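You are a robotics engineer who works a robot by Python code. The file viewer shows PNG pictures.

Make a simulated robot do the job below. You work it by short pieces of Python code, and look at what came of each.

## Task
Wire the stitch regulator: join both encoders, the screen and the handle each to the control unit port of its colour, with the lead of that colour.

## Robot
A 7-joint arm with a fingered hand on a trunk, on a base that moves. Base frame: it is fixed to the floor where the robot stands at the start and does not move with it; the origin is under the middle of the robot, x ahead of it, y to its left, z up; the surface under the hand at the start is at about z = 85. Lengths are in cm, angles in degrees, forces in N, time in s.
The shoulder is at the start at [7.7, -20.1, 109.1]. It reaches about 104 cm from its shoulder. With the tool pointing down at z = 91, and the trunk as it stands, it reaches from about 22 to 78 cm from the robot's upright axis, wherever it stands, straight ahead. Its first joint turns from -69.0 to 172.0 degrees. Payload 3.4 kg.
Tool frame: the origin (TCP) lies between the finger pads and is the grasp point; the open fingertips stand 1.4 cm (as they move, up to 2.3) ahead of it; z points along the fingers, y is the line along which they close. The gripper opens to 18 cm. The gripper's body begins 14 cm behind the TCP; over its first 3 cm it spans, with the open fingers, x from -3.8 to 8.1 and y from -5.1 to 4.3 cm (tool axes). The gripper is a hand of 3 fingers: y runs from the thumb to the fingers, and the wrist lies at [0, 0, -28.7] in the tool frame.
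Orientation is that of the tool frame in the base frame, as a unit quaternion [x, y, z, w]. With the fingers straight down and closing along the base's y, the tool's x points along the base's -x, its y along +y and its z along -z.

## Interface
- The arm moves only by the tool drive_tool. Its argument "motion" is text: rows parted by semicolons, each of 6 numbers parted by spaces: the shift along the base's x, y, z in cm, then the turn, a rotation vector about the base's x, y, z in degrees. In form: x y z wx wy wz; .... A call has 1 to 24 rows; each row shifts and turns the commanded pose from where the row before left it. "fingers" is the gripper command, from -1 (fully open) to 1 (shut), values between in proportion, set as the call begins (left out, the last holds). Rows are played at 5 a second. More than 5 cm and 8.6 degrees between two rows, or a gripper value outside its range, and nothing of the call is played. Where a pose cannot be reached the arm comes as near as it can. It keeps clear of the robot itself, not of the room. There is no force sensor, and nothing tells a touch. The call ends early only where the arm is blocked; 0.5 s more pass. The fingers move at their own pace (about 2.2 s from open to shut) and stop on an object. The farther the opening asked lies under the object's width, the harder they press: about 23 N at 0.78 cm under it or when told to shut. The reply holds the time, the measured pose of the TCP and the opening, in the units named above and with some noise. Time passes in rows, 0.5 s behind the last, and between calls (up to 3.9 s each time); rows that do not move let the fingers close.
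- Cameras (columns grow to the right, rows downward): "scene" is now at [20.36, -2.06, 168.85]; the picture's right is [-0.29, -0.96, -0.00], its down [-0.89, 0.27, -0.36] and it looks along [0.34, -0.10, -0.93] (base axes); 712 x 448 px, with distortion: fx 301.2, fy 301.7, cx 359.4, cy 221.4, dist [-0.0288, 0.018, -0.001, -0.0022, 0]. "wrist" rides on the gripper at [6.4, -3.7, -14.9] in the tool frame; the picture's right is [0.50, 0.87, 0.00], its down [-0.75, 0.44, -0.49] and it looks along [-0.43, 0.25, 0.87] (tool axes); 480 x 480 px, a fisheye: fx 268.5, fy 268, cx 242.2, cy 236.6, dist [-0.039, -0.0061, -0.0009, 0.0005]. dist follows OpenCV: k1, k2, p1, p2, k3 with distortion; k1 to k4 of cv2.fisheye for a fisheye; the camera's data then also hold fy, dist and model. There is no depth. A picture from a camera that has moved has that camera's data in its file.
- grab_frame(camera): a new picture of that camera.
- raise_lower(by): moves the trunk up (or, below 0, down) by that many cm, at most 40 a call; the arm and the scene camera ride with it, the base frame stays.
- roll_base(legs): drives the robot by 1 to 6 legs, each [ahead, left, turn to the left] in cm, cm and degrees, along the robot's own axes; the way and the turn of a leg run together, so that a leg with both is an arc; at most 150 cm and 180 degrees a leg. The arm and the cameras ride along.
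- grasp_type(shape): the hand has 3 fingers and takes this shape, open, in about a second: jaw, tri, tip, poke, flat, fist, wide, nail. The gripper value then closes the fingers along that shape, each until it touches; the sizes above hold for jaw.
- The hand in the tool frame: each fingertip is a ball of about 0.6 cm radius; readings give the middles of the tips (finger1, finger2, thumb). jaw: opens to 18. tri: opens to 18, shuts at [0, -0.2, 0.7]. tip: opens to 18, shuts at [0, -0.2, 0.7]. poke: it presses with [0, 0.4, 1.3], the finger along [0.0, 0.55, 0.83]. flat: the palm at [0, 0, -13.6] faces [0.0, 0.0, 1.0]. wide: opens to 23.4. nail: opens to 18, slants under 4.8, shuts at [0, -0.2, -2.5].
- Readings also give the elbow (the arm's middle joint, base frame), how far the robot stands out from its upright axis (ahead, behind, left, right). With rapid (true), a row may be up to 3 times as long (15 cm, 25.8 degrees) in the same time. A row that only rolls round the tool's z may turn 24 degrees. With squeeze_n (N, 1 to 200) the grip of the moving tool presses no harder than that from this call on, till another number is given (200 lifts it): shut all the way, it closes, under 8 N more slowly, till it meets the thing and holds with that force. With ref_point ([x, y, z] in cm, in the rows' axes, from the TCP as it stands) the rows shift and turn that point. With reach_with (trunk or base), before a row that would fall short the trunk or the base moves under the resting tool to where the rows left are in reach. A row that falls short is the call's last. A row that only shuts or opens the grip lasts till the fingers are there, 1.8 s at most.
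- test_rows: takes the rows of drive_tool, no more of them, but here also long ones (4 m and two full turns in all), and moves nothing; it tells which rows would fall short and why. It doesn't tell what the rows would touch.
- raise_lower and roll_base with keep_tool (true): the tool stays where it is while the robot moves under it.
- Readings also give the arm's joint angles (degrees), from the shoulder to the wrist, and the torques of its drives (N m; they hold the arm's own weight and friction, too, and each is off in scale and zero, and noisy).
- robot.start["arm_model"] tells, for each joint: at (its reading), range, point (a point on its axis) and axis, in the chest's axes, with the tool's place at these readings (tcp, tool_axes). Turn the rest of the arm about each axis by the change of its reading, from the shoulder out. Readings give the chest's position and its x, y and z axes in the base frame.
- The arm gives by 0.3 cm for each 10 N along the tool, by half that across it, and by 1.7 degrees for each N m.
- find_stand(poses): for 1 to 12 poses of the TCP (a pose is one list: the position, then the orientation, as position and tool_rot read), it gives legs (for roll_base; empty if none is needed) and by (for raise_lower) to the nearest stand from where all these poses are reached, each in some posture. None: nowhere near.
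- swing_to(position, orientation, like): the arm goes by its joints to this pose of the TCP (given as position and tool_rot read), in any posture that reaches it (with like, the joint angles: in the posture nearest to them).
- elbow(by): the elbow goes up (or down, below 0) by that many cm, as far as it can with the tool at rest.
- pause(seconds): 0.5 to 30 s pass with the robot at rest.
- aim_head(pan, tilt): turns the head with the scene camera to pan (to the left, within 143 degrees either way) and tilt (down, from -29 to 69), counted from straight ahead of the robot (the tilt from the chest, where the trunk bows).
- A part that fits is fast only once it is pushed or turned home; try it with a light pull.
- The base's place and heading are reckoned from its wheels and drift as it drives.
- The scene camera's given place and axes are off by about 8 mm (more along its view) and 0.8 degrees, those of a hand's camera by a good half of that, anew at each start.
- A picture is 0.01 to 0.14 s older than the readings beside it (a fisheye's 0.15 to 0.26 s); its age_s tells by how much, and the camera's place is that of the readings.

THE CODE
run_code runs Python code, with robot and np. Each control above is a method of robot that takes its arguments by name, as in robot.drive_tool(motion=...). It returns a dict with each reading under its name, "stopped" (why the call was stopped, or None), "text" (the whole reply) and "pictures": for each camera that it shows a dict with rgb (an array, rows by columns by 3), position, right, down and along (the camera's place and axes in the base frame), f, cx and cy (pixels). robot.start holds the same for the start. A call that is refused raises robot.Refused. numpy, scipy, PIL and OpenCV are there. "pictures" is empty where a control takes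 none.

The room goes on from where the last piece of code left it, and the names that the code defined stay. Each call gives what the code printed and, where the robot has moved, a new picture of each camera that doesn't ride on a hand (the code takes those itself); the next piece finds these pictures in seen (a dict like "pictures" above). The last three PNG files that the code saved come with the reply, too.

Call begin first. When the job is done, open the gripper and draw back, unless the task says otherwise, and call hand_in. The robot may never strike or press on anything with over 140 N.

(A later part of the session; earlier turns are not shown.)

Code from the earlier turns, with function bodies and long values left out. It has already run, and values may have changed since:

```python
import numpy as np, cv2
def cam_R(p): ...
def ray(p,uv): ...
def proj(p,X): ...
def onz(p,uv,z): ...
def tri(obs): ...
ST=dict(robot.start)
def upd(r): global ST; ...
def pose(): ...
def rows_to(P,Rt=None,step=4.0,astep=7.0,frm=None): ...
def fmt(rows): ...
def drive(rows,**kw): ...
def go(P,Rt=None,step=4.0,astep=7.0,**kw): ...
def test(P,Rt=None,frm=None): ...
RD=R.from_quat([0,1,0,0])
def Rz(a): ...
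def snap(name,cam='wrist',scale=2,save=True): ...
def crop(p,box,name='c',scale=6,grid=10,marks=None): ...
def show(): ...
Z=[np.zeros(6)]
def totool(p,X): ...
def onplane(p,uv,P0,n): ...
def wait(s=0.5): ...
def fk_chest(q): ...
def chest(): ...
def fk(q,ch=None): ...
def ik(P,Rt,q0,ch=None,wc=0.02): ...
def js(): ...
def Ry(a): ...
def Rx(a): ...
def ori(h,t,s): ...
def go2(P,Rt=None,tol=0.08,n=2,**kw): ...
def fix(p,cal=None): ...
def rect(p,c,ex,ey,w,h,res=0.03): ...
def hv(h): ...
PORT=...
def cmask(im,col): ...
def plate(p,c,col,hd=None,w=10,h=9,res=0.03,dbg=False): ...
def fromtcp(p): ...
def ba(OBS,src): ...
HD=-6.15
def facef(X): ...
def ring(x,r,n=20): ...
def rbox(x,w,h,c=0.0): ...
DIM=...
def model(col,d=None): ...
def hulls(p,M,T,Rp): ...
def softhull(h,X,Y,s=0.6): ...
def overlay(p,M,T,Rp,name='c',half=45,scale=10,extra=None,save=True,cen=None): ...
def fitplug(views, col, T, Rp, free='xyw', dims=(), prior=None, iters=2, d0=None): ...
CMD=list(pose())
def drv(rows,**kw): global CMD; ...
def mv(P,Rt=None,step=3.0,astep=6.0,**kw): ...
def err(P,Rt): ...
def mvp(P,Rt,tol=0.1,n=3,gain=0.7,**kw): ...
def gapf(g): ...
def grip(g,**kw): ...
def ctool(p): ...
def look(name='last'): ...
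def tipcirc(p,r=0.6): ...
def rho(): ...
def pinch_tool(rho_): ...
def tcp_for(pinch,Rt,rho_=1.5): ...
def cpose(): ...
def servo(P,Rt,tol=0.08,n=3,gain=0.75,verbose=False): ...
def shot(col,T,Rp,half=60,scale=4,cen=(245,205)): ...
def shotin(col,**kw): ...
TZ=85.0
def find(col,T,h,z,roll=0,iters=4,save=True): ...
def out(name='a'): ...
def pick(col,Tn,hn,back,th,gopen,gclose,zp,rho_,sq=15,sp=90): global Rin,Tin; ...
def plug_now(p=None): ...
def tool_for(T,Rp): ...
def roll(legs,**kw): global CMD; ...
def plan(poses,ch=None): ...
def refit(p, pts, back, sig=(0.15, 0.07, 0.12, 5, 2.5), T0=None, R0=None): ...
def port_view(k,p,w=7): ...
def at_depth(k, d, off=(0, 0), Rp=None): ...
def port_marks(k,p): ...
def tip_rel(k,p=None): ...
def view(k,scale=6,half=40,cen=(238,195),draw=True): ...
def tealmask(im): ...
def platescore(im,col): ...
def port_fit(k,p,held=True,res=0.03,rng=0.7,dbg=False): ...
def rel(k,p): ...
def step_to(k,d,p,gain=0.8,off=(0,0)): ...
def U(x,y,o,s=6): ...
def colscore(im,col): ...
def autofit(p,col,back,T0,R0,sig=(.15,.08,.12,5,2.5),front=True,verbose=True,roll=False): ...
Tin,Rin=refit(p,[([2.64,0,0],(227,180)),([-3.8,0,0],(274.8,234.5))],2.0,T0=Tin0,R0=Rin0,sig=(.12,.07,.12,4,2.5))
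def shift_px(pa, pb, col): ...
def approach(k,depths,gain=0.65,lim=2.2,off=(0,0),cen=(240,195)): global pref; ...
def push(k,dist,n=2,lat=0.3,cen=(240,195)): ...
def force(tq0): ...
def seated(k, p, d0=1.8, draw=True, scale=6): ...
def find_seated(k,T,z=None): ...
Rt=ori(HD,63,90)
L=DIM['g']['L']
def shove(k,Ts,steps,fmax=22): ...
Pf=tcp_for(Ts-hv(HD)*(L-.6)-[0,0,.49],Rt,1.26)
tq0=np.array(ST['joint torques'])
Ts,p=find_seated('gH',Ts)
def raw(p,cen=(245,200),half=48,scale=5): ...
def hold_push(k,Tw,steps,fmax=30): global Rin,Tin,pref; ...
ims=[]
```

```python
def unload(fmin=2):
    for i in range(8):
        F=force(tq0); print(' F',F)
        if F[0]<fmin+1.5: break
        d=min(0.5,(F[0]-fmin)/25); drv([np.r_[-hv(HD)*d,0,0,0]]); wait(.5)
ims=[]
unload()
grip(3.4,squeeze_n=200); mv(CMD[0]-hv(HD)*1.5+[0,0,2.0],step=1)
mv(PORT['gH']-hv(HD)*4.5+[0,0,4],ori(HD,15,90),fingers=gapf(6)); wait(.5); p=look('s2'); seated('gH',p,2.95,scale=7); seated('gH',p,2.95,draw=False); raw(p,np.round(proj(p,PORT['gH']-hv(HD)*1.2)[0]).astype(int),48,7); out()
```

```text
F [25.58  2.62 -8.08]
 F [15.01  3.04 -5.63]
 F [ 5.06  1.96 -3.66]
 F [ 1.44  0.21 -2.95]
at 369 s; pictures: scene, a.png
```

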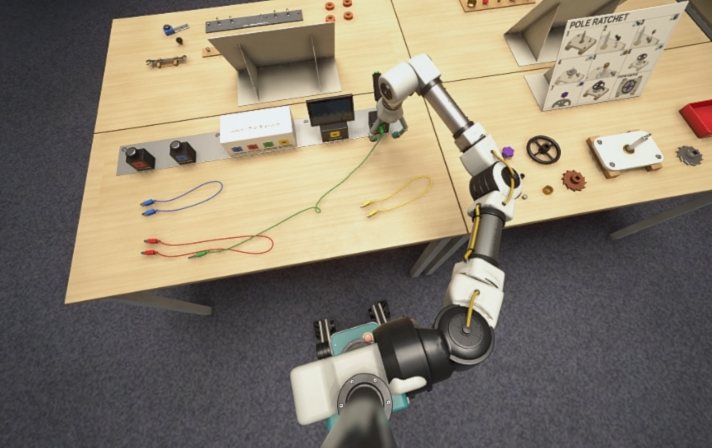

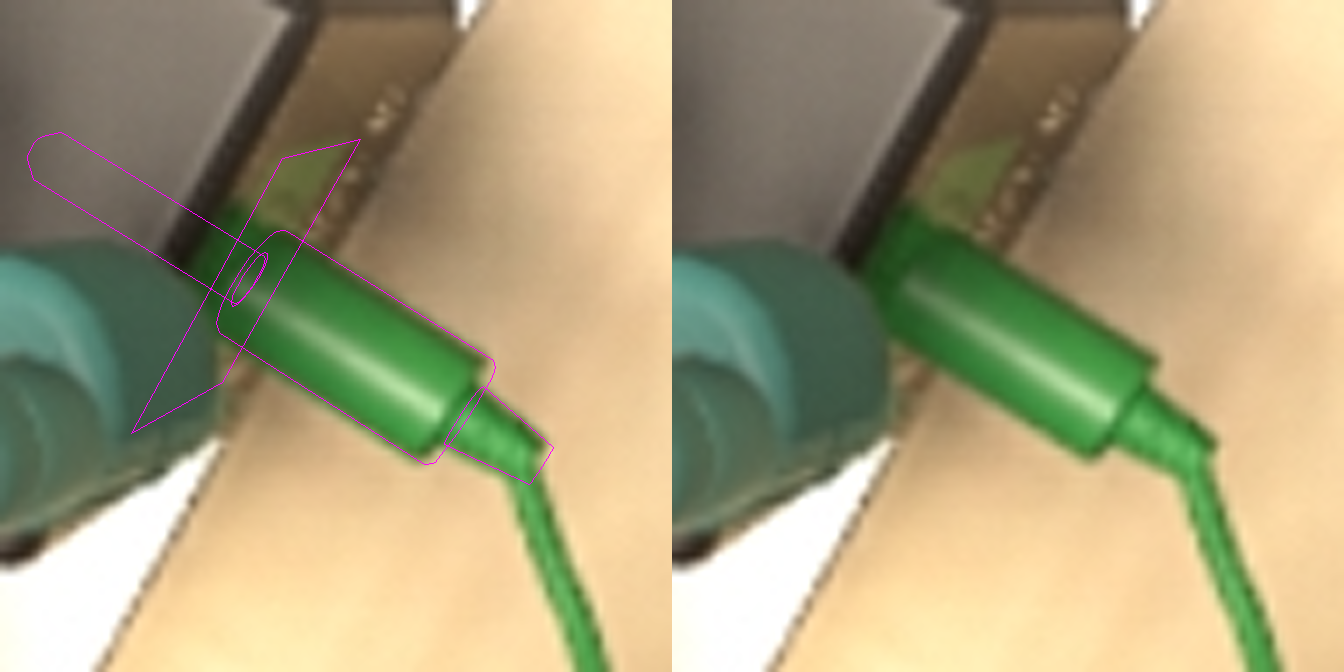

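```python
ims=[]
mv([52,-48,98],ori(5,0,60),fingers=gapf(9))
mv([39,-41.5,90.5],ori(13,0,30)); js()
YA,hA=find('y',[40.9,-40.1,0],103,85.82,roll=90)
YB,hB=find('y',[36.9,-41.1,0],105,85.82,roll=90)
pa=look('ya')
mv([39,-41.5,90.5],ori(103,0,0)); js()
YA,hA=find('y',YA,hA,85.82,roll=90)
YB,hB=find('y',YB,hB,85.82,roll=90)
pb=look('yb')
for T,h in [(YA,hA),(YB,hB)]:
    T,Rp,d,c=fitplug([pa,pb],'y',T,Rz(h)*Rx(90),'xyzw',('L','W','H'),iters=3); print(T,d)
out()
```

```text
[38.87, -41.38, 90.41] [83.8, 48.2, -75.1, 106.6, -95.5, 98.7, 103.1] [21.92, -71.76, 114.48] [-7.1, -25.64, 118.91]
find [ 40.77 -40.36  85.82] 103.0 34.3
find [ 36.8  -41.4   85.82] 104.8 34.5
[38.83, -41.3, 90.5] [84.1, 48.6, -75.4, 106.6, -95.0, 98.2, 42.9] [21.9, -72.02, 114.77] [-7.11, -25.65, 118.91]
find [ 40.75 -40.49  85.82] 102.9 34.1
find [ 36.76 -41.49  85.82] 104.9 26.8
[ 40.72 -40.37  86.02] {'L': np.float64(2.834771603023782), 'W': np.float64(1.686127880047071), 'H': np.float64(0.967389293505112), 'tl': 1.0, 'tw': 1.2, 'th': 0.5}
[ 36.78 -41.36  85.98] {'L': np.float64(2.8398998188161344), 'W': np.float64(1.4087771799633828), 'H': np.float64(1.007621885523688), 'tl': 1.0, 'tw': 1.2, 'th': 0.5}
at 377 s; pictures: scene, a.png
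```

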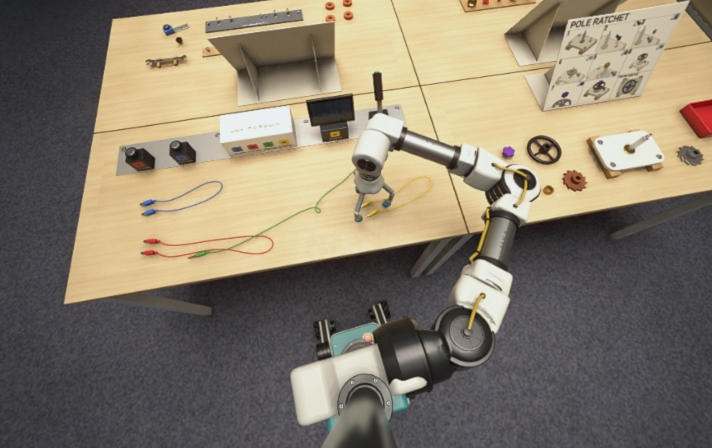

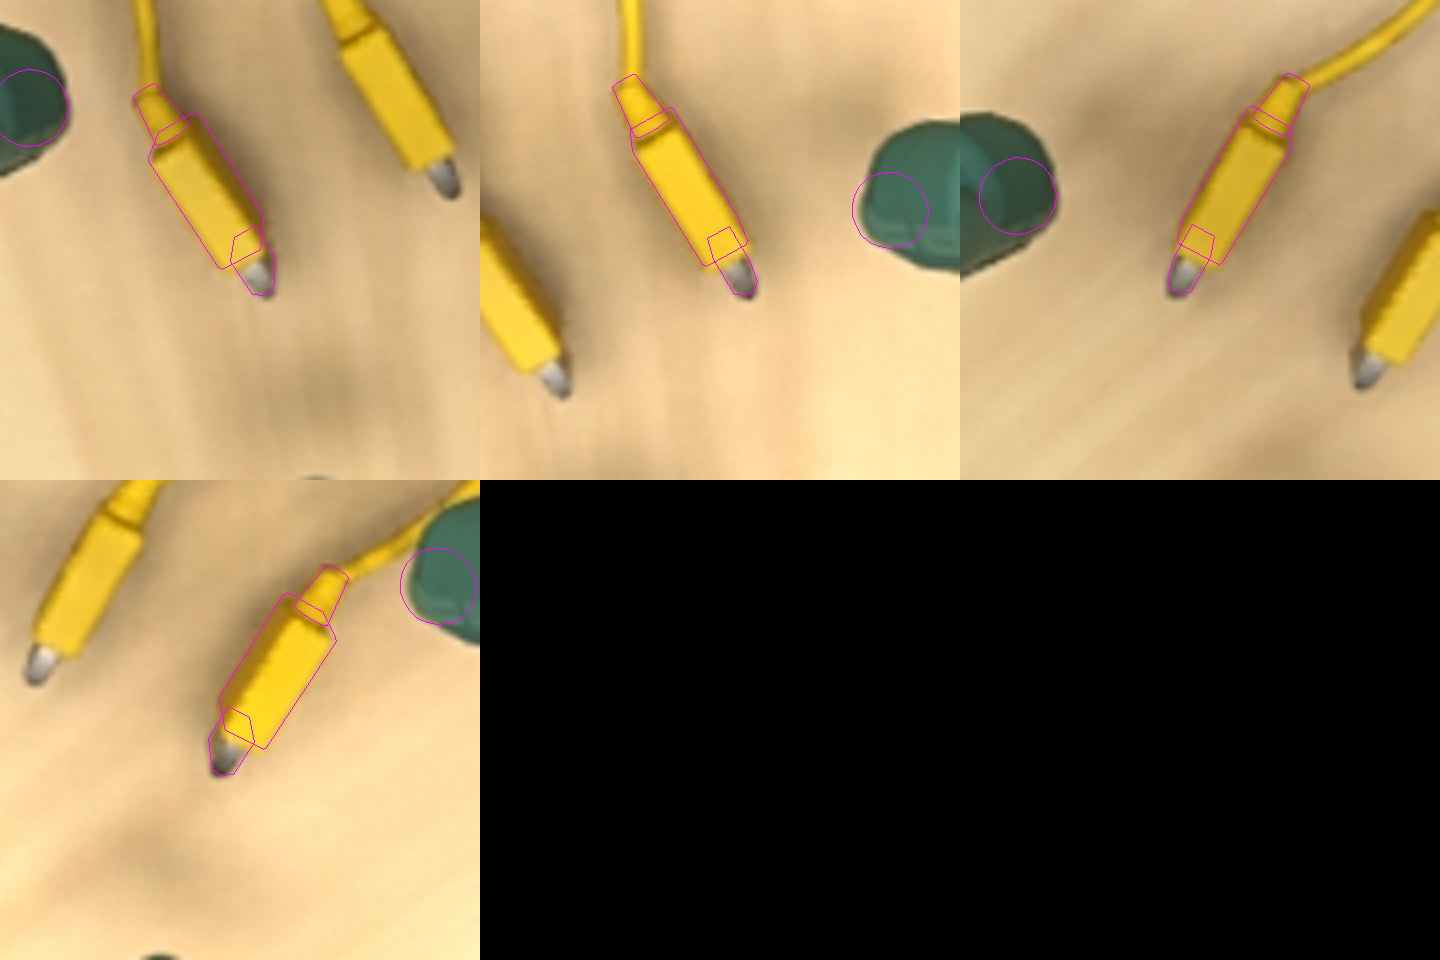

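```python
DIM['y'].update(L=2.8,W=1.6,H=0.97,tl=1.05)
def flip(col,T,h,side,fi,s0=1.3,extra=0.12,phimax=65,gap=9):
    # fi: 0 finger1, 1 finger2, 2 thumb pushes with its pad; side +1: to the plug's left
    w=DIM[col]['H']; hp=h+90*side; u=hv(hp)
    Rt=ori(hp,0,[30,150,-90][fi])
    if abs(ST['finger_gap']-gap)>.5: grip(gap); wait(.5)
    tip=np.array(ST['fingertips'][fi]); tip[2]=0.7
    piv=np.array(T,float)-hv(h)*(DIM[col]['L']/2+.1)+u*w/2; piv[2]=TZ+.05
    def P(x,z): return piv+u*x+[0,0,z]-Rt.apply(tip)
    mv(P(-w-1.15,4.0),Rt); servo(P(-w-1.15,2.6),Rt,n=2); print(servo(P(-w-1.15,s0),Rt,n=2))
    wait(.5); p=look(); c=np.round(proj(p,piv+[0,0,.6])[0]).astype(int); raw(p,c,50,5)
    pts=[cpose()[0]]
    for ph in np.radians([0,13,26,39,52,phimax]):
        s=s0-.6*ph; pts.append(P((-w-.6)*np.cos(ph)+s*np.sin(ph),(w+.6)*np.sin(ph)+s*np.cos(ph)+extra*ph))
    rows=[np.r_[b-a,0,0,0] for a,b in zip(pts[:-1],pts[1:])]; rows=[r/2 for r in rows for _ in (0,1)]
    drv(rows); wait(.5); p=look(); c=np.round(proj(p,piv+[0,0,.6])[0]).astype(int); raw(p,c,50,5)
    mv(CMD[0]+[0,0,2.5],step=.8); wait(.5); p=look(); c=np.round(proj(p,piv+[0,0,.6])[0]).astype(int); raw(p,c,50,5)
    return np.array(T)+u*(w/2+.8)
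ims=[]
plan([([43,-41,87],ori(13,0,30)),([33,-43,87],ori(195,0,-90))])
YA=flip('y',[40.76,-40.42,85.8],103,-1,0); out()
```

```text
[ 43 -41  87] [  98.   45. -100.   97.  -88.   83.   98.] 0.0 0.0 [ 23.62 -70.62 120.2 ]
[ 33 -43  87] [ 98.  55. -99. 116. -91.  84.  46.] 0.0 0.0 [ 18.7  -75.45 119.62]
(array([ 0.01, -0.02,  0.  ]), array([0.37, 0.09, 0.06]))
at 388 s; pictures: scene, a.png
```

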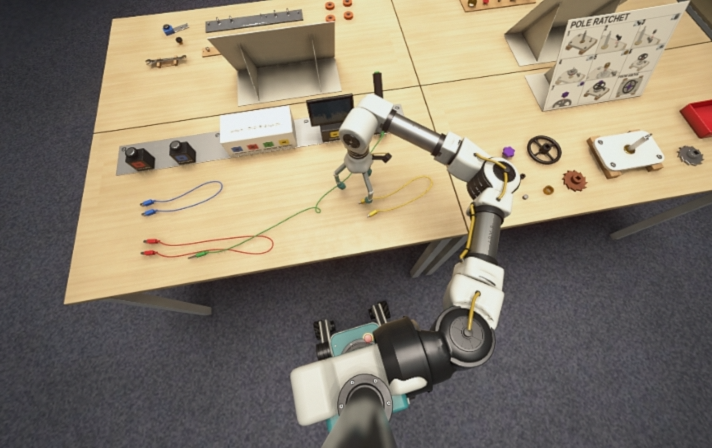

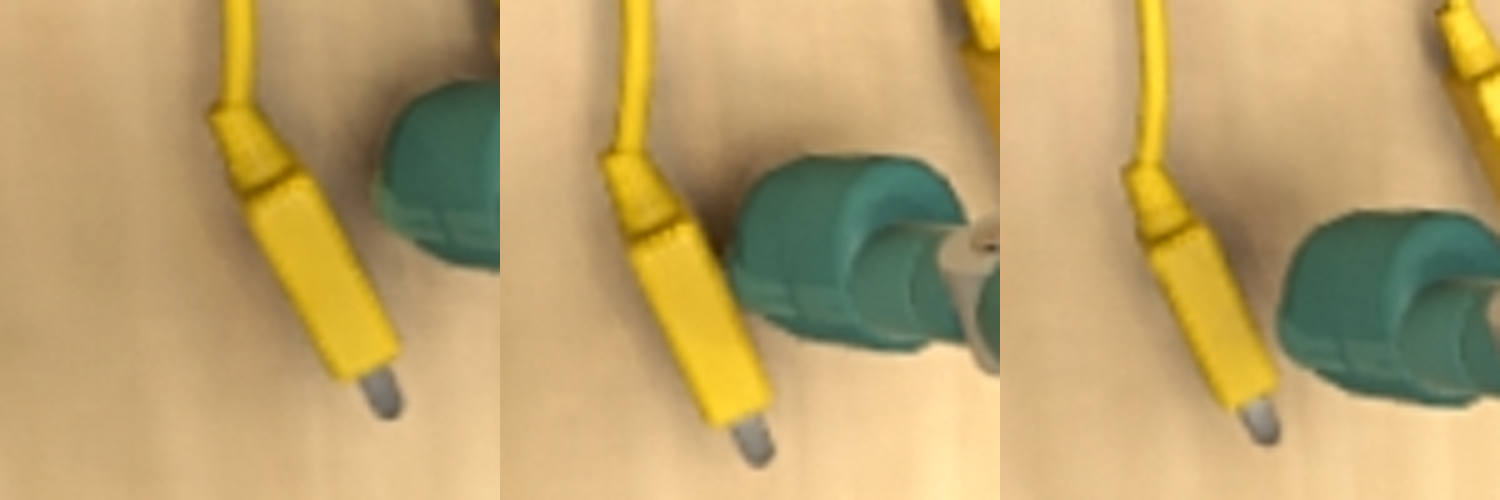

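```python
def flip2(col,T,h,side,fi,d0=0.35,press=0.25,phimax=70,gap=9,pics=True):
    w=DIM[col]['H']; hp=h+90*side; u=hv(hp)
    Rt=ori(hp,0,[30,150,-90][fi])
    if abs(ST['finger_gap']-gap)>.5: grip(gap); wait(.5)
    tip=np.array(ST['fingertips'][fi]); tip[2]=0.7
    piv=np.array(T,float)-hv(h)*(DIM[col]['L']/2+.1)+u*w/2; piv[2]=TZ+.05
    def P(x,z): return piv+u*x+[0,0,z]-Rt.apply(tip)
    def pic():
        wait(.5); p=look(); c=np.round(proj(p,piv+[0,0,.6]+u*.5)[0]).astype(int); raw(p,c,48,5); print(p['ct'][0],force(tq0),ST['fingertips'][fi])
    global tq0
    mv(P(-d0,4.0),Rt); print(servo(P(-d0,2.7),Rt,n=3)); wait(.5); tq0=np.array(ST['joint torques'])
    e=P(-d0,2.2-press)-cpose()[0]; drv([np.r_[e/3,0,0,0]]*3); pic()
    pts=[]
    for ph in np.radians(np.linspace(0,phimax,9)):
        d=min(d0+.6*ph,w); pts.append(P(-d*np.cos(ph)+2.2*np.sin(ph),d*np.sin(ph)+2.2*np.cos(ph)))
    rows=[np.r_[b-a,0,0,0] for a,b in zip(pts[:-1],pts[1:])]; rows=[r/2 for r in rows for _ in (0,1)]
    drv(rows[:8]); pic(); drv(rows[8:]); pic()
    mv(CMD[0]+[0,0,2.5],step=.5); pic()
    return np.array(T)+u*(w/2+.8)
ims=[]
YA,hA=find('y',YA,103,85.82,roll=90)
YA2=flip2('y',YA,hA,-1,0); out()
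```

```text
find [ 42.21 -39.96  85.82] 99.8 35.4
(array([-0.13,  0.08, -0.03]), array([-0.26,  0.08, -0.11]))
[ 47.79 -40.42  88.08] [ 0.07  2.03 -7.51] [4.35, 2.35, 0.68]
[ 48.79 -40.1   87.6 ] [ 0.07  0.21 -0.18] [4.41, 2.49, 0.73]
[ 49.76 -39.93  87.14] [0.06 0.07 0.31] [4.41, 2.49, 0.73]
[ 49.67 -40.17  89.66] [0.29 0.65 0.04] [4.41, 2.49, 0.73]
at 400 s; pictures: scene, a.png
```

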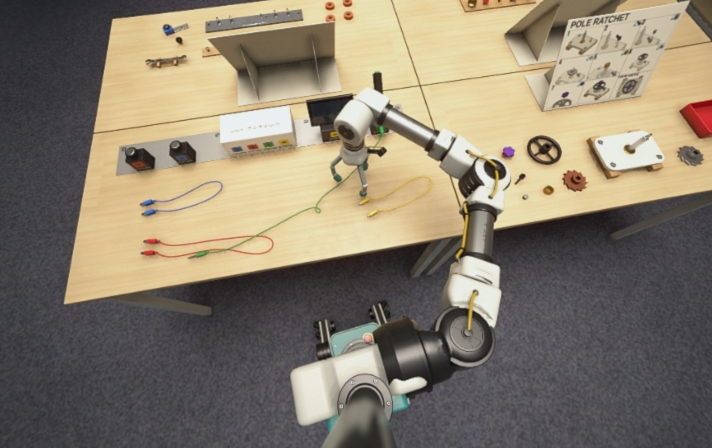

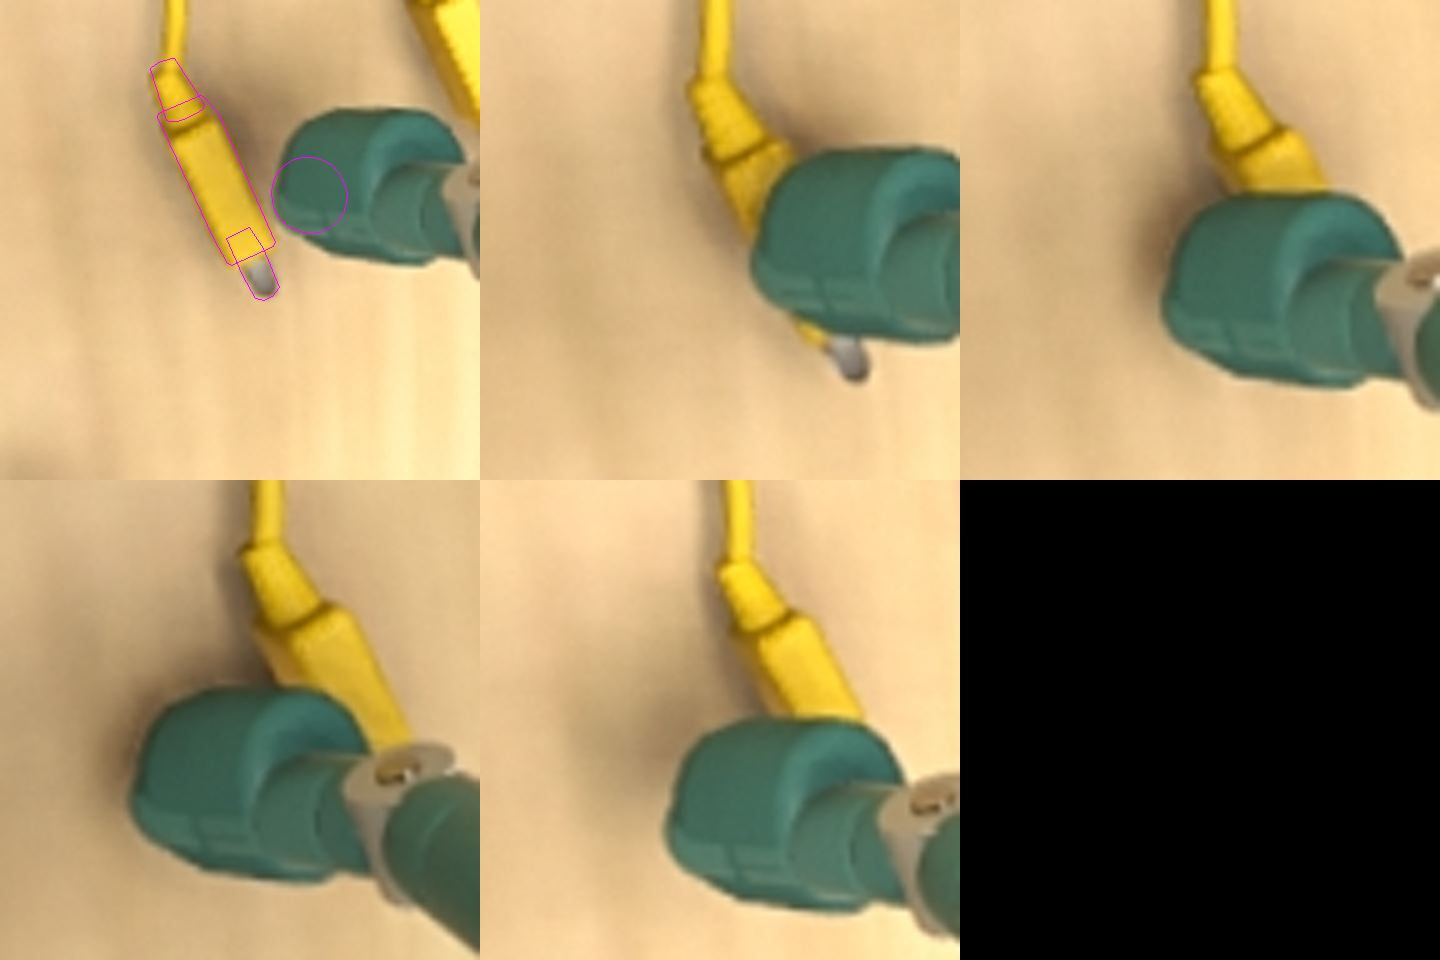

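```python
ims=[]
mv(CMD[0]+[-3,0,1.5]); Y0=YA.copy()
YA,hA=find('y',YA,hA,85.85,roll=90); print('moved',YA-Y0)
YB,hB=find('y',YB,hB,85.85,roll=90)
p=look(); crop(p,(150,90,330,270),'c',5)
out()
```

```text
find [ 41.77 -39.93  85.85] 103.0 37.0
moved [-0.44  0.03  0.03]
find [ 36.7  -41.21  85.85] 104.7 34.2
at 402 s; pictures: scene, c.png, a.png
```

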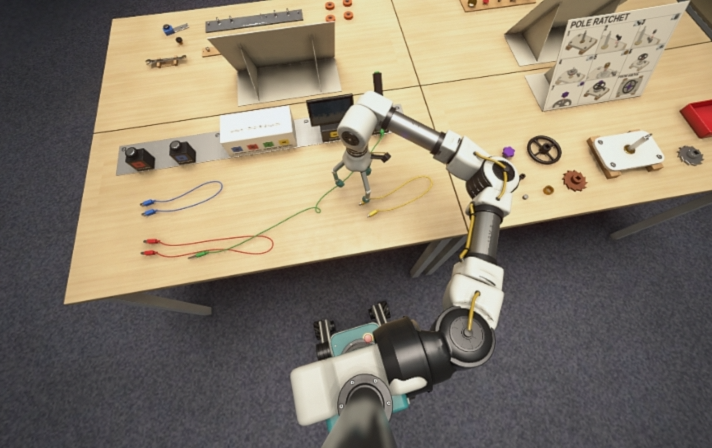

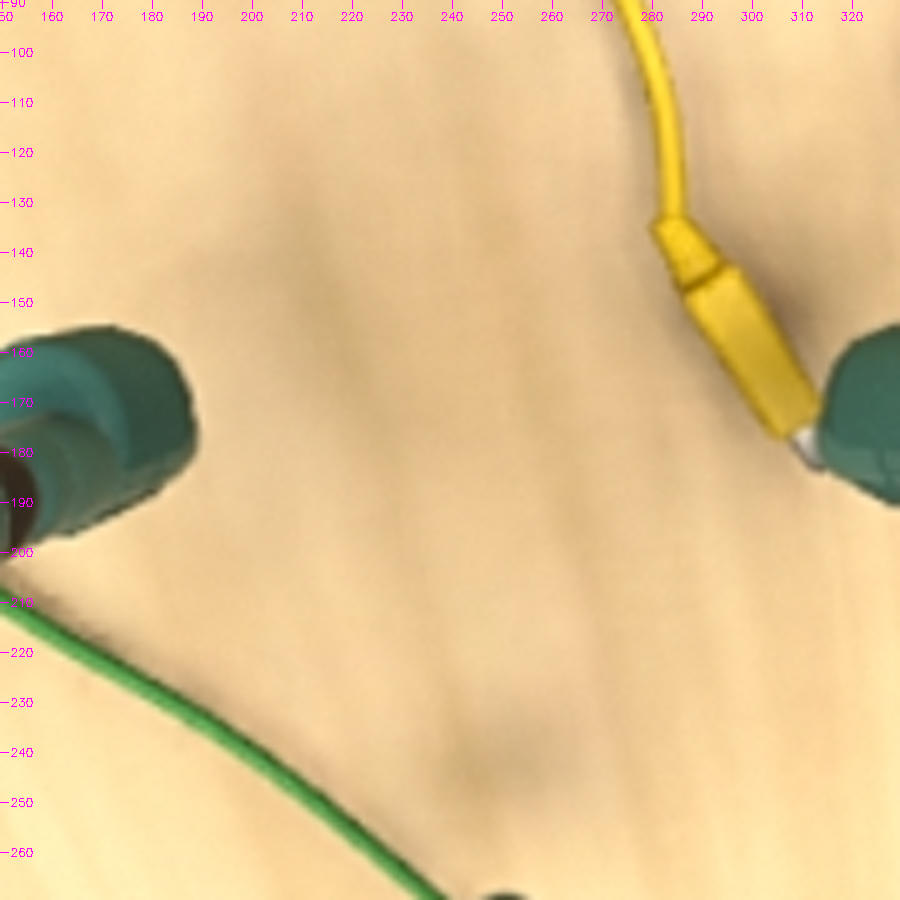

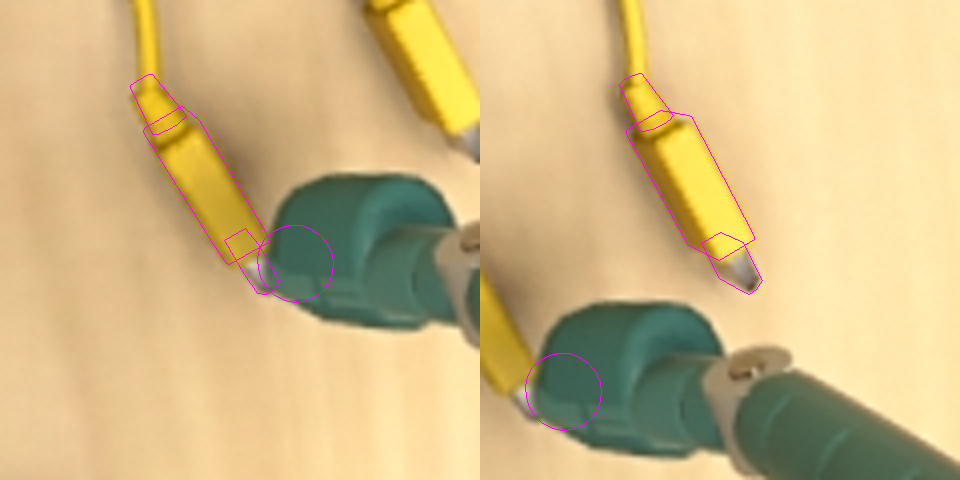

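```python
ims=[]
col='y'; w=DIM[col]['H']; h=hA; u=hv(h-90); Rt=Rz(h-30)*RD; fi=1
tip=np.array(ST['fingertips'][fi]); tip[2]=0.7
def setp(T,h):
    global piv,u
    u=hv(h-90); piv=np.array(T,float)-hv(h)*(DIM[col]['L']/2)+u*w/2; piv[2]=TZ+.05
setp(YA,hA)
def P(x,z): return piv+u*x+[0,0,z]-Rt.apply(tip)
def pic():
    wait(.5); p=look(); c=np.round(proj(p,piv+[0,0,.8]+u*.3)[0]).astype(int); raw(p,c,36,6); b=p['ct'][0]+p['ct'][1].apply(tip)-piv; print('ball x %.2f z %.2f'%(b@u,b[2]),force(tq0))
mv(P(-.5,5.0),Rt); servo(P(-.5,3.2)+hv(h)*1.5,Rt,n=1)
YA,hA=find('y',YA,hA,85.85,roll=90); setp(YA,hA); ims=[]
print(servo(P(-.55,2.7),Rt,n=3)); wait(.5); tq0=np.array(ST['joint torques'])
for i in range(4):
    drv([np.r_[0,0,-.17,0,0,0]]); F=force(tq0); print(F)
    if F[2]<-2: break
pic()
for i in range(5):
    drv([np.r_[u*.125+[0,0,.03-.02*i],0,0,0]]*2); pic()
out()
```

```text
find [ 41.69 -40.03  85.85] 102.9 40.8
(array([ 0.01,  0.04, -0.08]), array([ 0.22, -0.18,  0.11]))
[ 0.65  0.57 -0.96]
[-0.05  0.35 -3.06]
ball x -0.62 z 2.48 [ 0.06  0.51 -2.94]
ball x -0.35 z 2.53 [ 0.43  0.42 -1.25]
ball x -0.18 z 2.46 [ 0.84 -0.26 -2.09]
ball x 0.17 z 2.51 [ 0.6  -0.35 -2.36]
ball x 0.33 z 2.49 [ 0.64  0.18 -3.98]
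ball x 0.64 z 2.55 [ 0.08  0.63 -2.99]
at 416 s; pictures: scene, a.png
```

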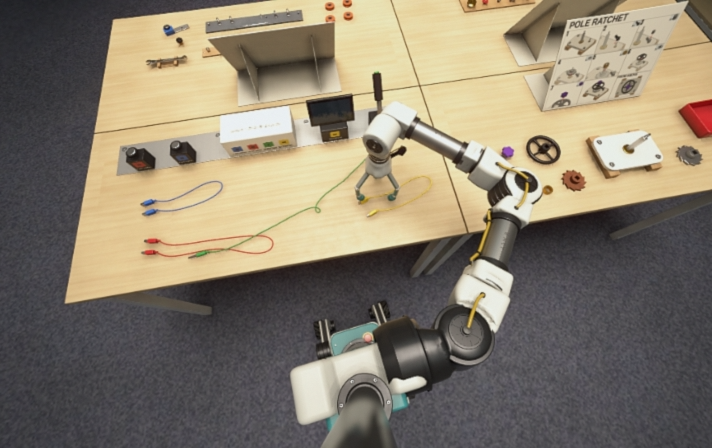

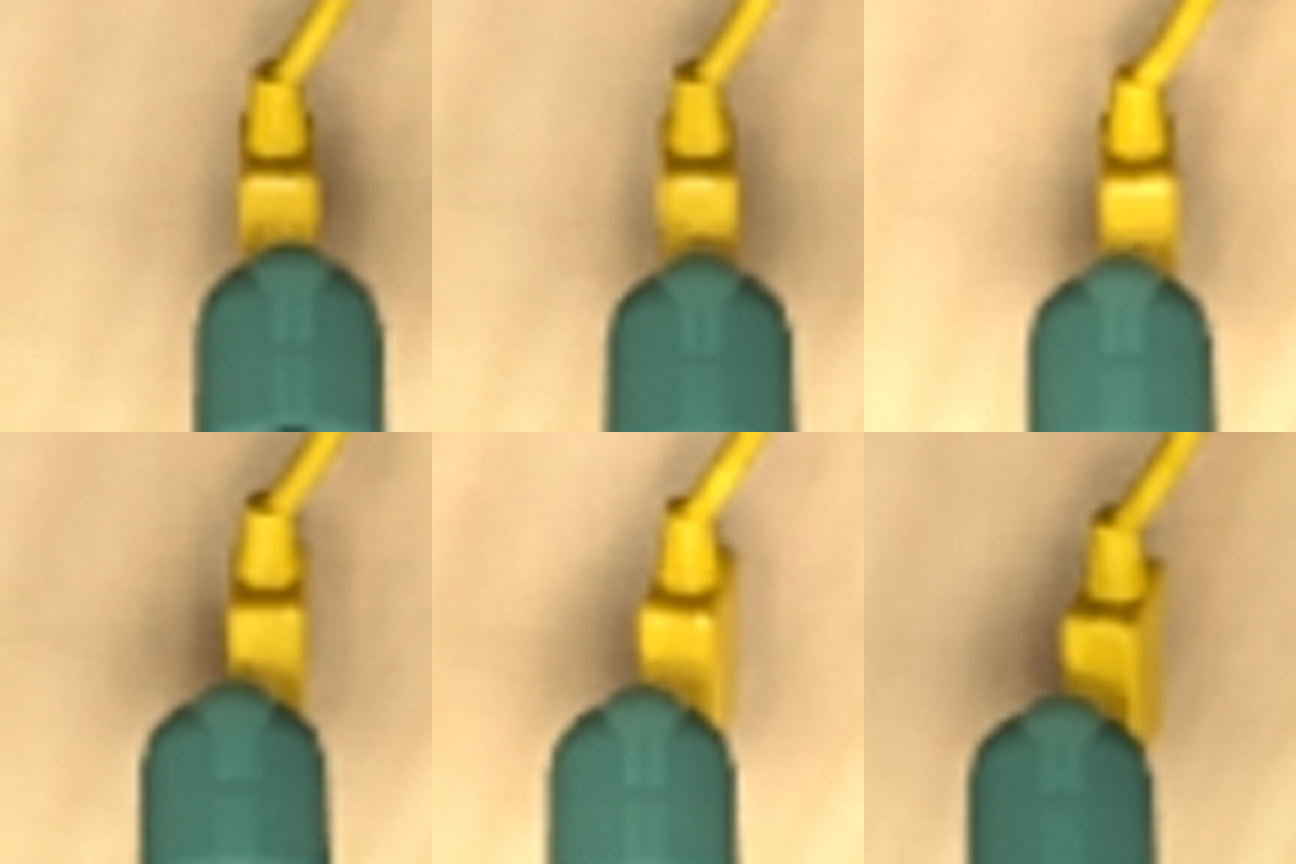

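```python
ims=[]
for dx,dz in [(.2,-.04),(.2,-.08),(.2,-.1),(.2,-.14),(.2,-.18),(.2,-.2)]:
    drv([np.r_[u*dx/2+[0,0,dz/2],0,0,0]]*2); pic()
out()
```

```text
ball x 0.80 z 2.62 [-0.76 -0.1  -3.5 ]
ball x 1.03 z 2.32 [-1.1   0.12 -3.58]
ball x 1.07 z 2.13 [0.19 0.38 0.4 ]
ball x 1.34 z 2.01 [0.02 0.28 0.  ]
ball x 1.60 z 1.65 [ 0.1  -0.11  0.58]
ball x 1.89 z 1.41 [0.37 0.27 0.53]
at 424 s; pictures: scene, a.png
```

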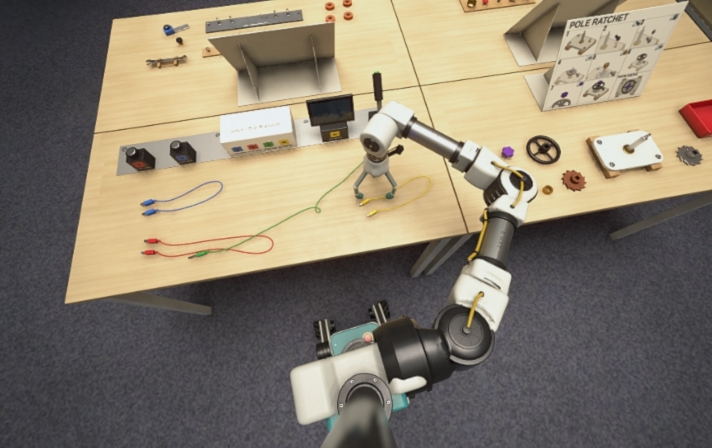

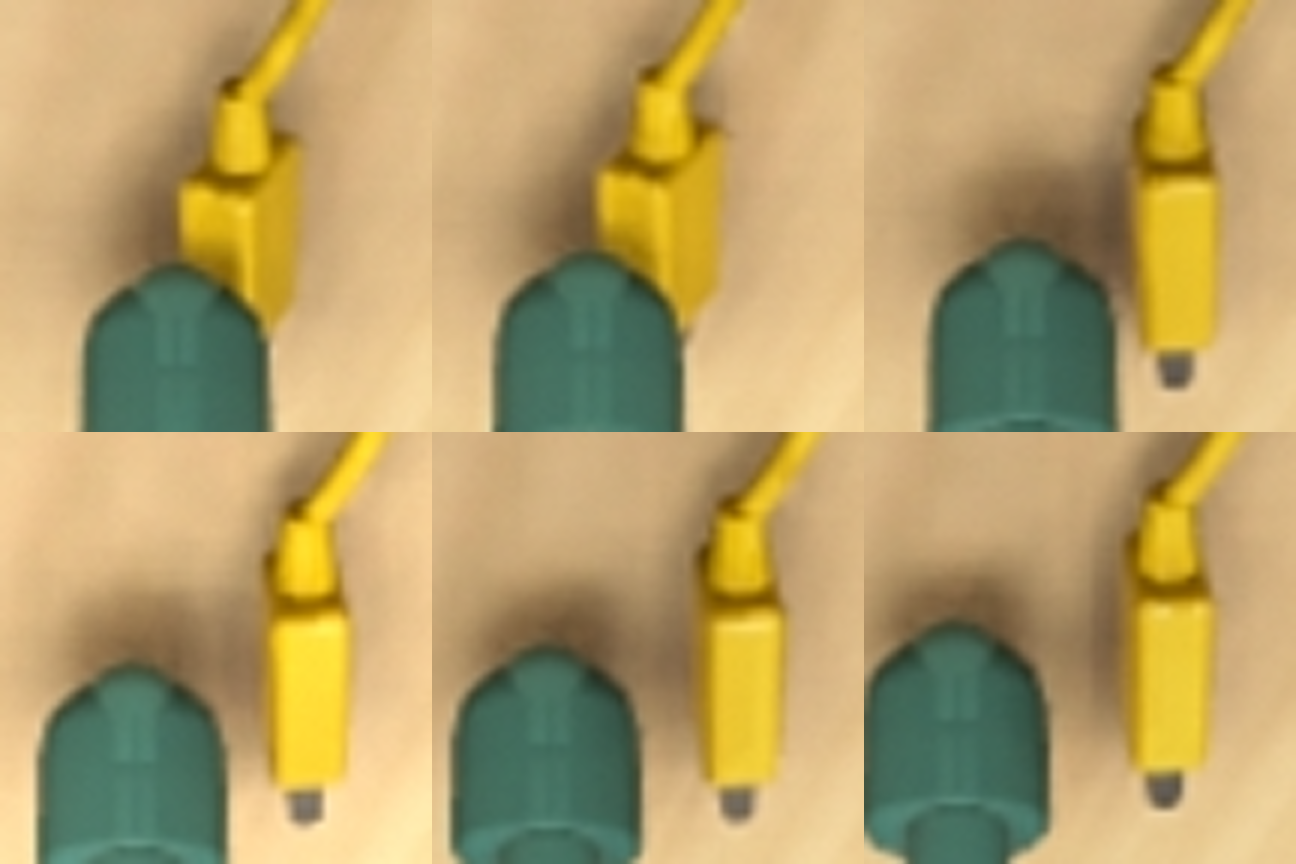

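```python
mv(CMD[0]+[0,0,4.5],step=1.5)
ims=[]
DIM['y'].update(W=1.68)
STG=np.array([58,-28,87.])
plan([([42,-41,91],ori(130,0,90)),([42,-41,91],ori(193,0,90)),([42,-41,86.5],ori(193,0,90)),([50,-35,92],ori(140,0,90)),(STG+[0,0,4],ori(84,0,90)),(STG+[0,0,3],ori(84,30,90)),(STG,ori(84,62,90)),(STG+[0,0,5],ori(40,55,90)),(STG,ori(-6,55,90))])
```

```text
[ 42 -41  91] [ 103.   46. -101.   99.  -85.   85.  -78.] 0.0 0.0 [ 23.07 -71.1  122.79]
[ 42 -41  91] [ 102.   46. -100.   99.  -85.   85. -141.] 0.0 0.0 [ 23.07 -71.14 122.47]
[ 42.  -41.   86.5] [  97.   46. -100.   99.  -89.   82. -140.] 0.0 0.0 [ 23.33 -71.06 119.91]
[ 50 -35  92] [ 103.   32. -102.   80.  -82.   85.  -93.] 0.0 0.0 [ 28.39 -63.26 123.66]
[ 58. -28.  91.] [  99.   15. -100.   54.  -81.   86.  -46.] 0.0 0.0 [ 32.28 -52.65 121.88]
[ 58. -28.  90.] [ 85.  33. -84.  66. -73.  70. -56.] 0.0 0.0 [ 28.02 -63.8  113.86]
[ 58. -28.  87.] [ 60.  37. -65.  62. -52.  61. -86.] 0.0 0.0 [ 22.06 -66.35 102.  ]
[ 58. -28.  92.] [  68.   49.  -68.  103. -119.   41.   15.] 0.0 0.0 [ 19.57 -72.48 107.7 ]
[ 58. -28.  87.] [  99.   21. -111.  105. -148.   78.  106.] 0.0 0.0 [ 31.29 -56.88 120.8 ]
at 425 s; pictures: scene
```

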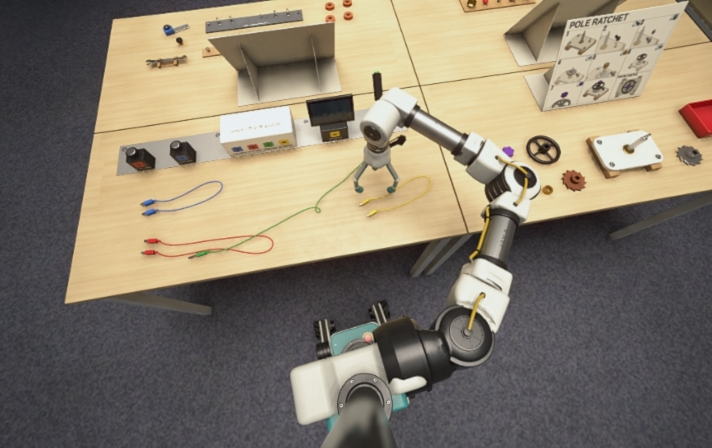

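```python
def pick_edge(col,T,h,sp=90,gopen=None,zb=0.85):
    global Tin,Rin
    w=DIM[col]['H']; rho_=(w+1.2)/1.5; gopen=2*rho_-1.2+1.5 if gopen is None else gopen
    zc=TZ+.03+DIM[col]['W']/2
    def Pg(T,h): 
        P=np.array(T)-hv(h)*DIM[col]['L']/2-hv(h+90)*(rho_-w/2-.6+.12); P[2]=TZ+.05+zb+.7; return P
    Rt=ori(h+90,0,sp); mv(Pg(T,h)+[0,0,3.5],Rt,fingers=gapf(gopen+2),squeeze_n=200); servo(Pg(T,h)+[0,0,2.6],Rt,n=1)
    T,h=find(col,T,h,zc,roll=90); Rt=ori(h+90,0,sp); grip(gopen)
    servo(Pg(T,h)+[0,0,1.5],Rt,n=2); print('down',servo(Pg(T,h),Rt,n=2))
    T,h=find(col,T,h,zc,roll=90,iters=2)
    d=(T-hv(h)*DIM[col]['L']/2-cpose()[0]); print('plug centre from TCP: along %.2f left %.2f'%(d@hv(h),d@hv(h+90)))
    if abs(d@hv(h))>.12: drv([np.r_[hv(h)*(d@hv(h))*.8,0,0,0]])
    grip(2*rho_-1.2-.6,squeeze_n=5); wait(.5); drv(Z,squeeze_n=15)
    P0,R0=cpose(); Tin=R0.inv().apply(T-P0); Rin=R0.inv()*Rz(h)*Rx(90)
    Tin[1]=-(rho_-w/2-.6) if sp==90 else Tin[1]
    mv(CMD[0]+[0,0,2.5],step=.6); wait(.5); p=shotin(col); autofit(p,col,1.4,Tin,Rin,roll=True)
mv([42,-41,91],ori(100,0,90)); mv([42,-41,91],ori(193,0,90)); js()
pick_edge('y',YA-u*.3,hA); out()
```

```text
[41.89, -41.17, 91.01] [88.2, 46.2, -79.6, 100.4, -93.6, 96.6, -140.3] [23.01, -71.01, 116.3] [-7.07, -25.6, 118.77]
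find [ 41.47 -40.11  85.87] 105.3 48.4
down (array([-0.05,  0.14,  0.08]), array([0.02, 0.24, 0.37]))
find [ 41.39 -40.15  85.87] 105.5 52.4
plug centre from TCP: along 0.18 left 0.41
ct [ 42.23 -41.51  89.09] gap 1.3 (array([0.78, 0.63, 1.32]), array([0.47, 0.46, 0.7 ])) [19.6, 1.18, 9.41, 1.35, 0.93, -0.07, -0.18]
 autofit dx,dy,dz,pitchdown,yaw,roll [-0.15 -0.06  0.12 -2.21  1.36 -5.62] present 0.92
at 445 s; pictures: scene, a.png
```

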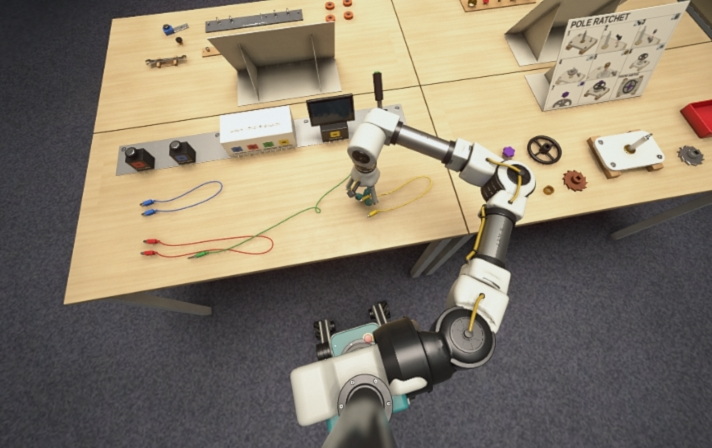

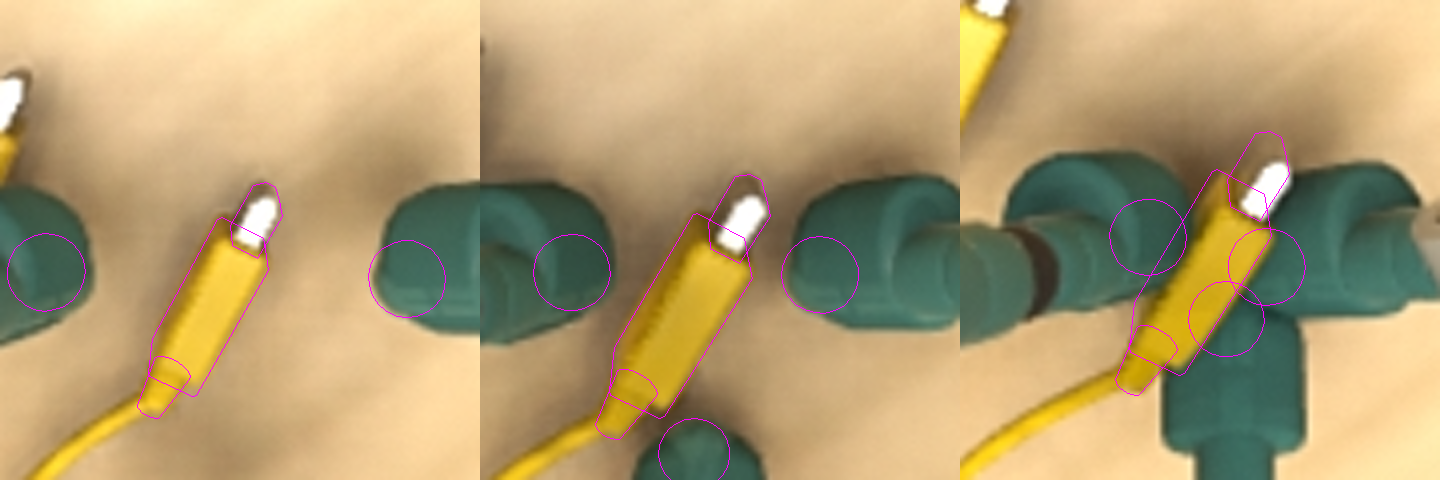

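```python
ims=[]
def lowball(col): 
    w=DIM[col]['H']; return np.array([0,(w+1.2)/3,0.7])
mv([44,-39,92],ori(180,0,90),step=2,astep=5); mv([50,-35,92],ori(140,0,90),step=2,astep=5); mv([57,-28,91],ori(HD+90,0,90),step=2,astep=5)
wait(.5); p=shotin('y')
Rf=ori(HD+90,62,90); B=np.array([57,-28.5,88.]); mv(B-Rf.apply(lowball('y')),Rf,step=2,astep=4); js()
wait(.5); p=shotin('y'); snap('w'); out()
```

```text
ct [ 57.07 -28.09  91.1 ] gap 1.31 (array([0.89, 0.74, 1.25]), array([0.53, 0.49, 0.64])) [26.01, 0.75, 8.1, 1.98, 0.94, -0.13, -0.17]
[56.87, -28.81, 89.0] [54.3, 36.3, -50.1, 67.2, -64.0, 66.7, -78.8] [20.15, -66.26, 99.55] [-6.94, -25.66, 118.94]
ct [ 57.07 -28.87  88.94] gap 1.31 (array([0.89, 0.74, 1.25]), array([0.53, 0.49, 0.64])) [21.88, 5.85, 7.75, 4.99, 1.12, -0.28, -0.17]
at 457 s; pictures: scene, w.png, a.png
```

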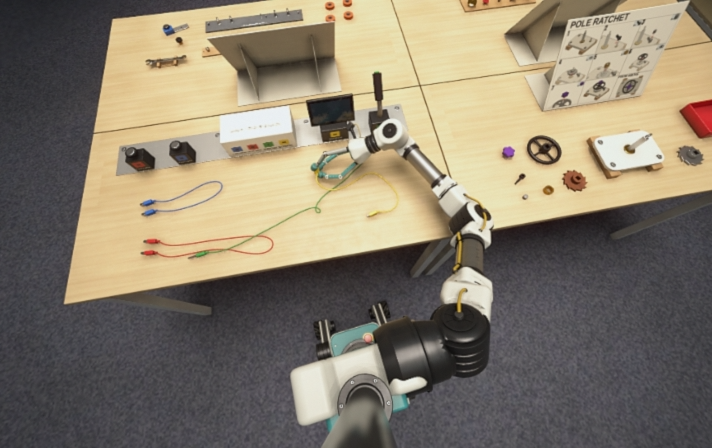

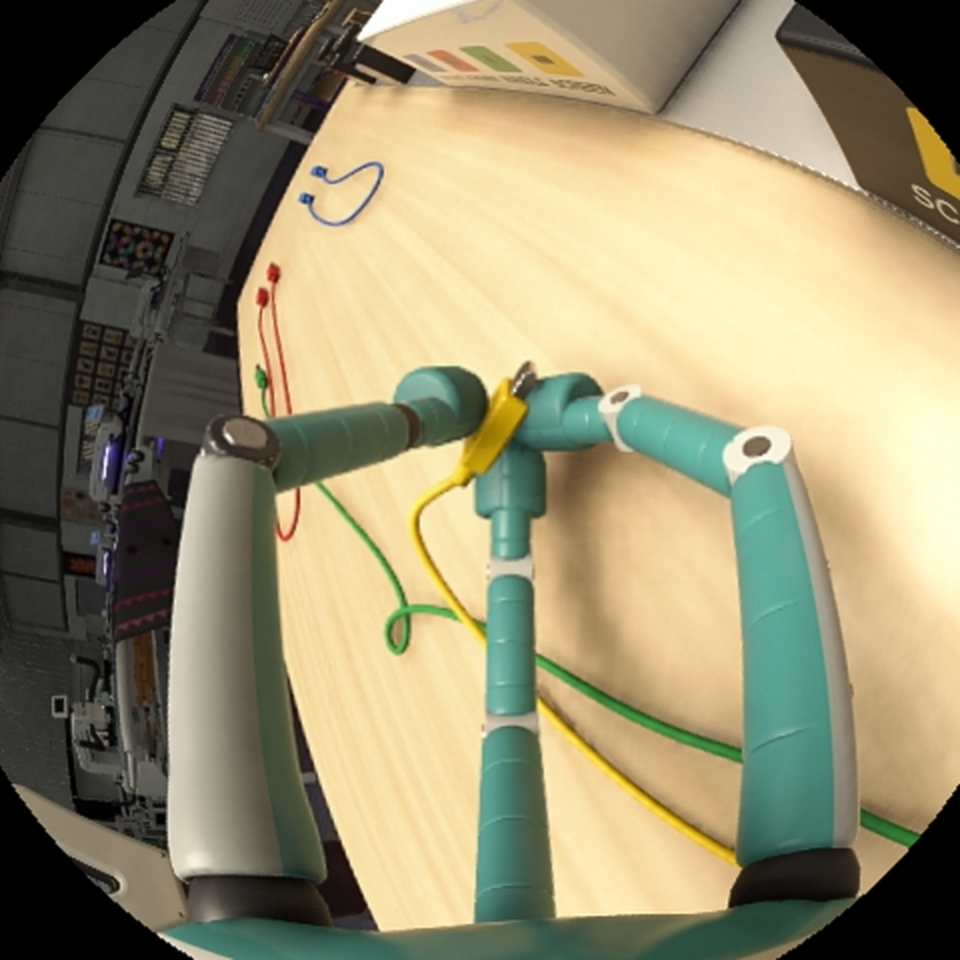

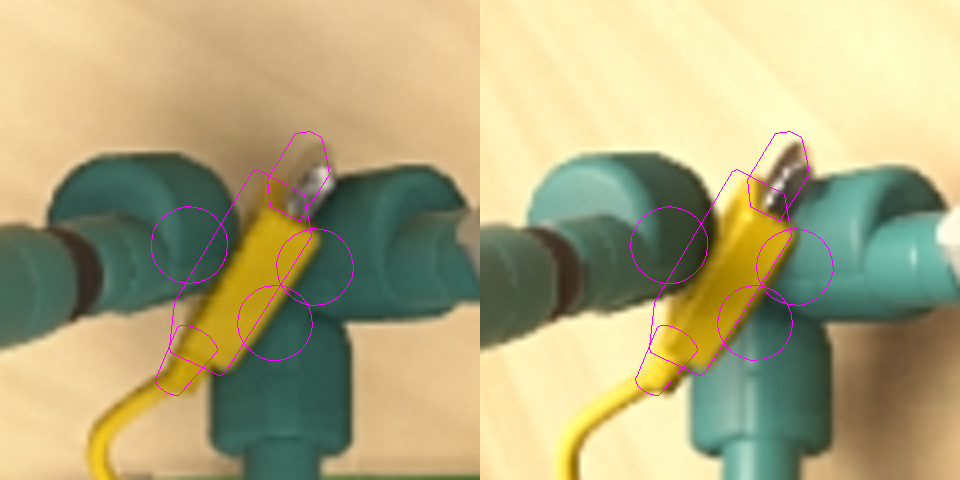

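```python
def lay(col,Rf):
    global tq0
    mv(CMD[0]-[0,0,(cpose()[0]+Rf.apply(lowball(col)))[2]-86.5],step=.7); wait(.5); tq0=np.array(ST['joint torques'])
    for i in range(5):
        drv([np.r_[0,0,-.2,0,0,0]]); F=force(tq0); z=(cpose()[0]+Rf.apply(lowball(col)))[2]; print('ball z %.2f'%z,F)
        if F[2]<-2.2 or z<85.8: break
    r0=(DIM[col]['H']+1.2)/1.5
    for g in [2.2,3.0,4.0,5.5]:
        r1=g/2+.6; dz=(r1-r0)*.44; r0=r1
        drv([np.r_[0,0,dz/2,0,0,0]]*2,fingers=gapf(g),squeeze_n=200); wait(.5); raw(look(),(255,215),60,4)
    zt=Rf.apply([0,0,1]); zt[2]=0; zt/=np.linalg.norm(zt)
    mv(CMD[0]-zt*2.5+[0,0,.2],step=.6); wait(.5); raw(look(),(255,200),60,4)
    mv(CMD[0]+[0,0,4],step=1.5); wait(.5); raw(look(),(290,200),60,4)
ims=[]; lay('y',Rf); out()
```

```text
ball z 86.40 [ 0.52  0.61 -0.37]
ball z 86.11 [ 0.41  1.08 -0.45]
ball z 85.93 [ 0.41  0.8  -0.36]
ball z 85.84 [-0.02  0.78 -0.32]
ball z 85.65 [-0.02 -0.61 -0.49]
at 472 s; pictures: scene, a.png
```

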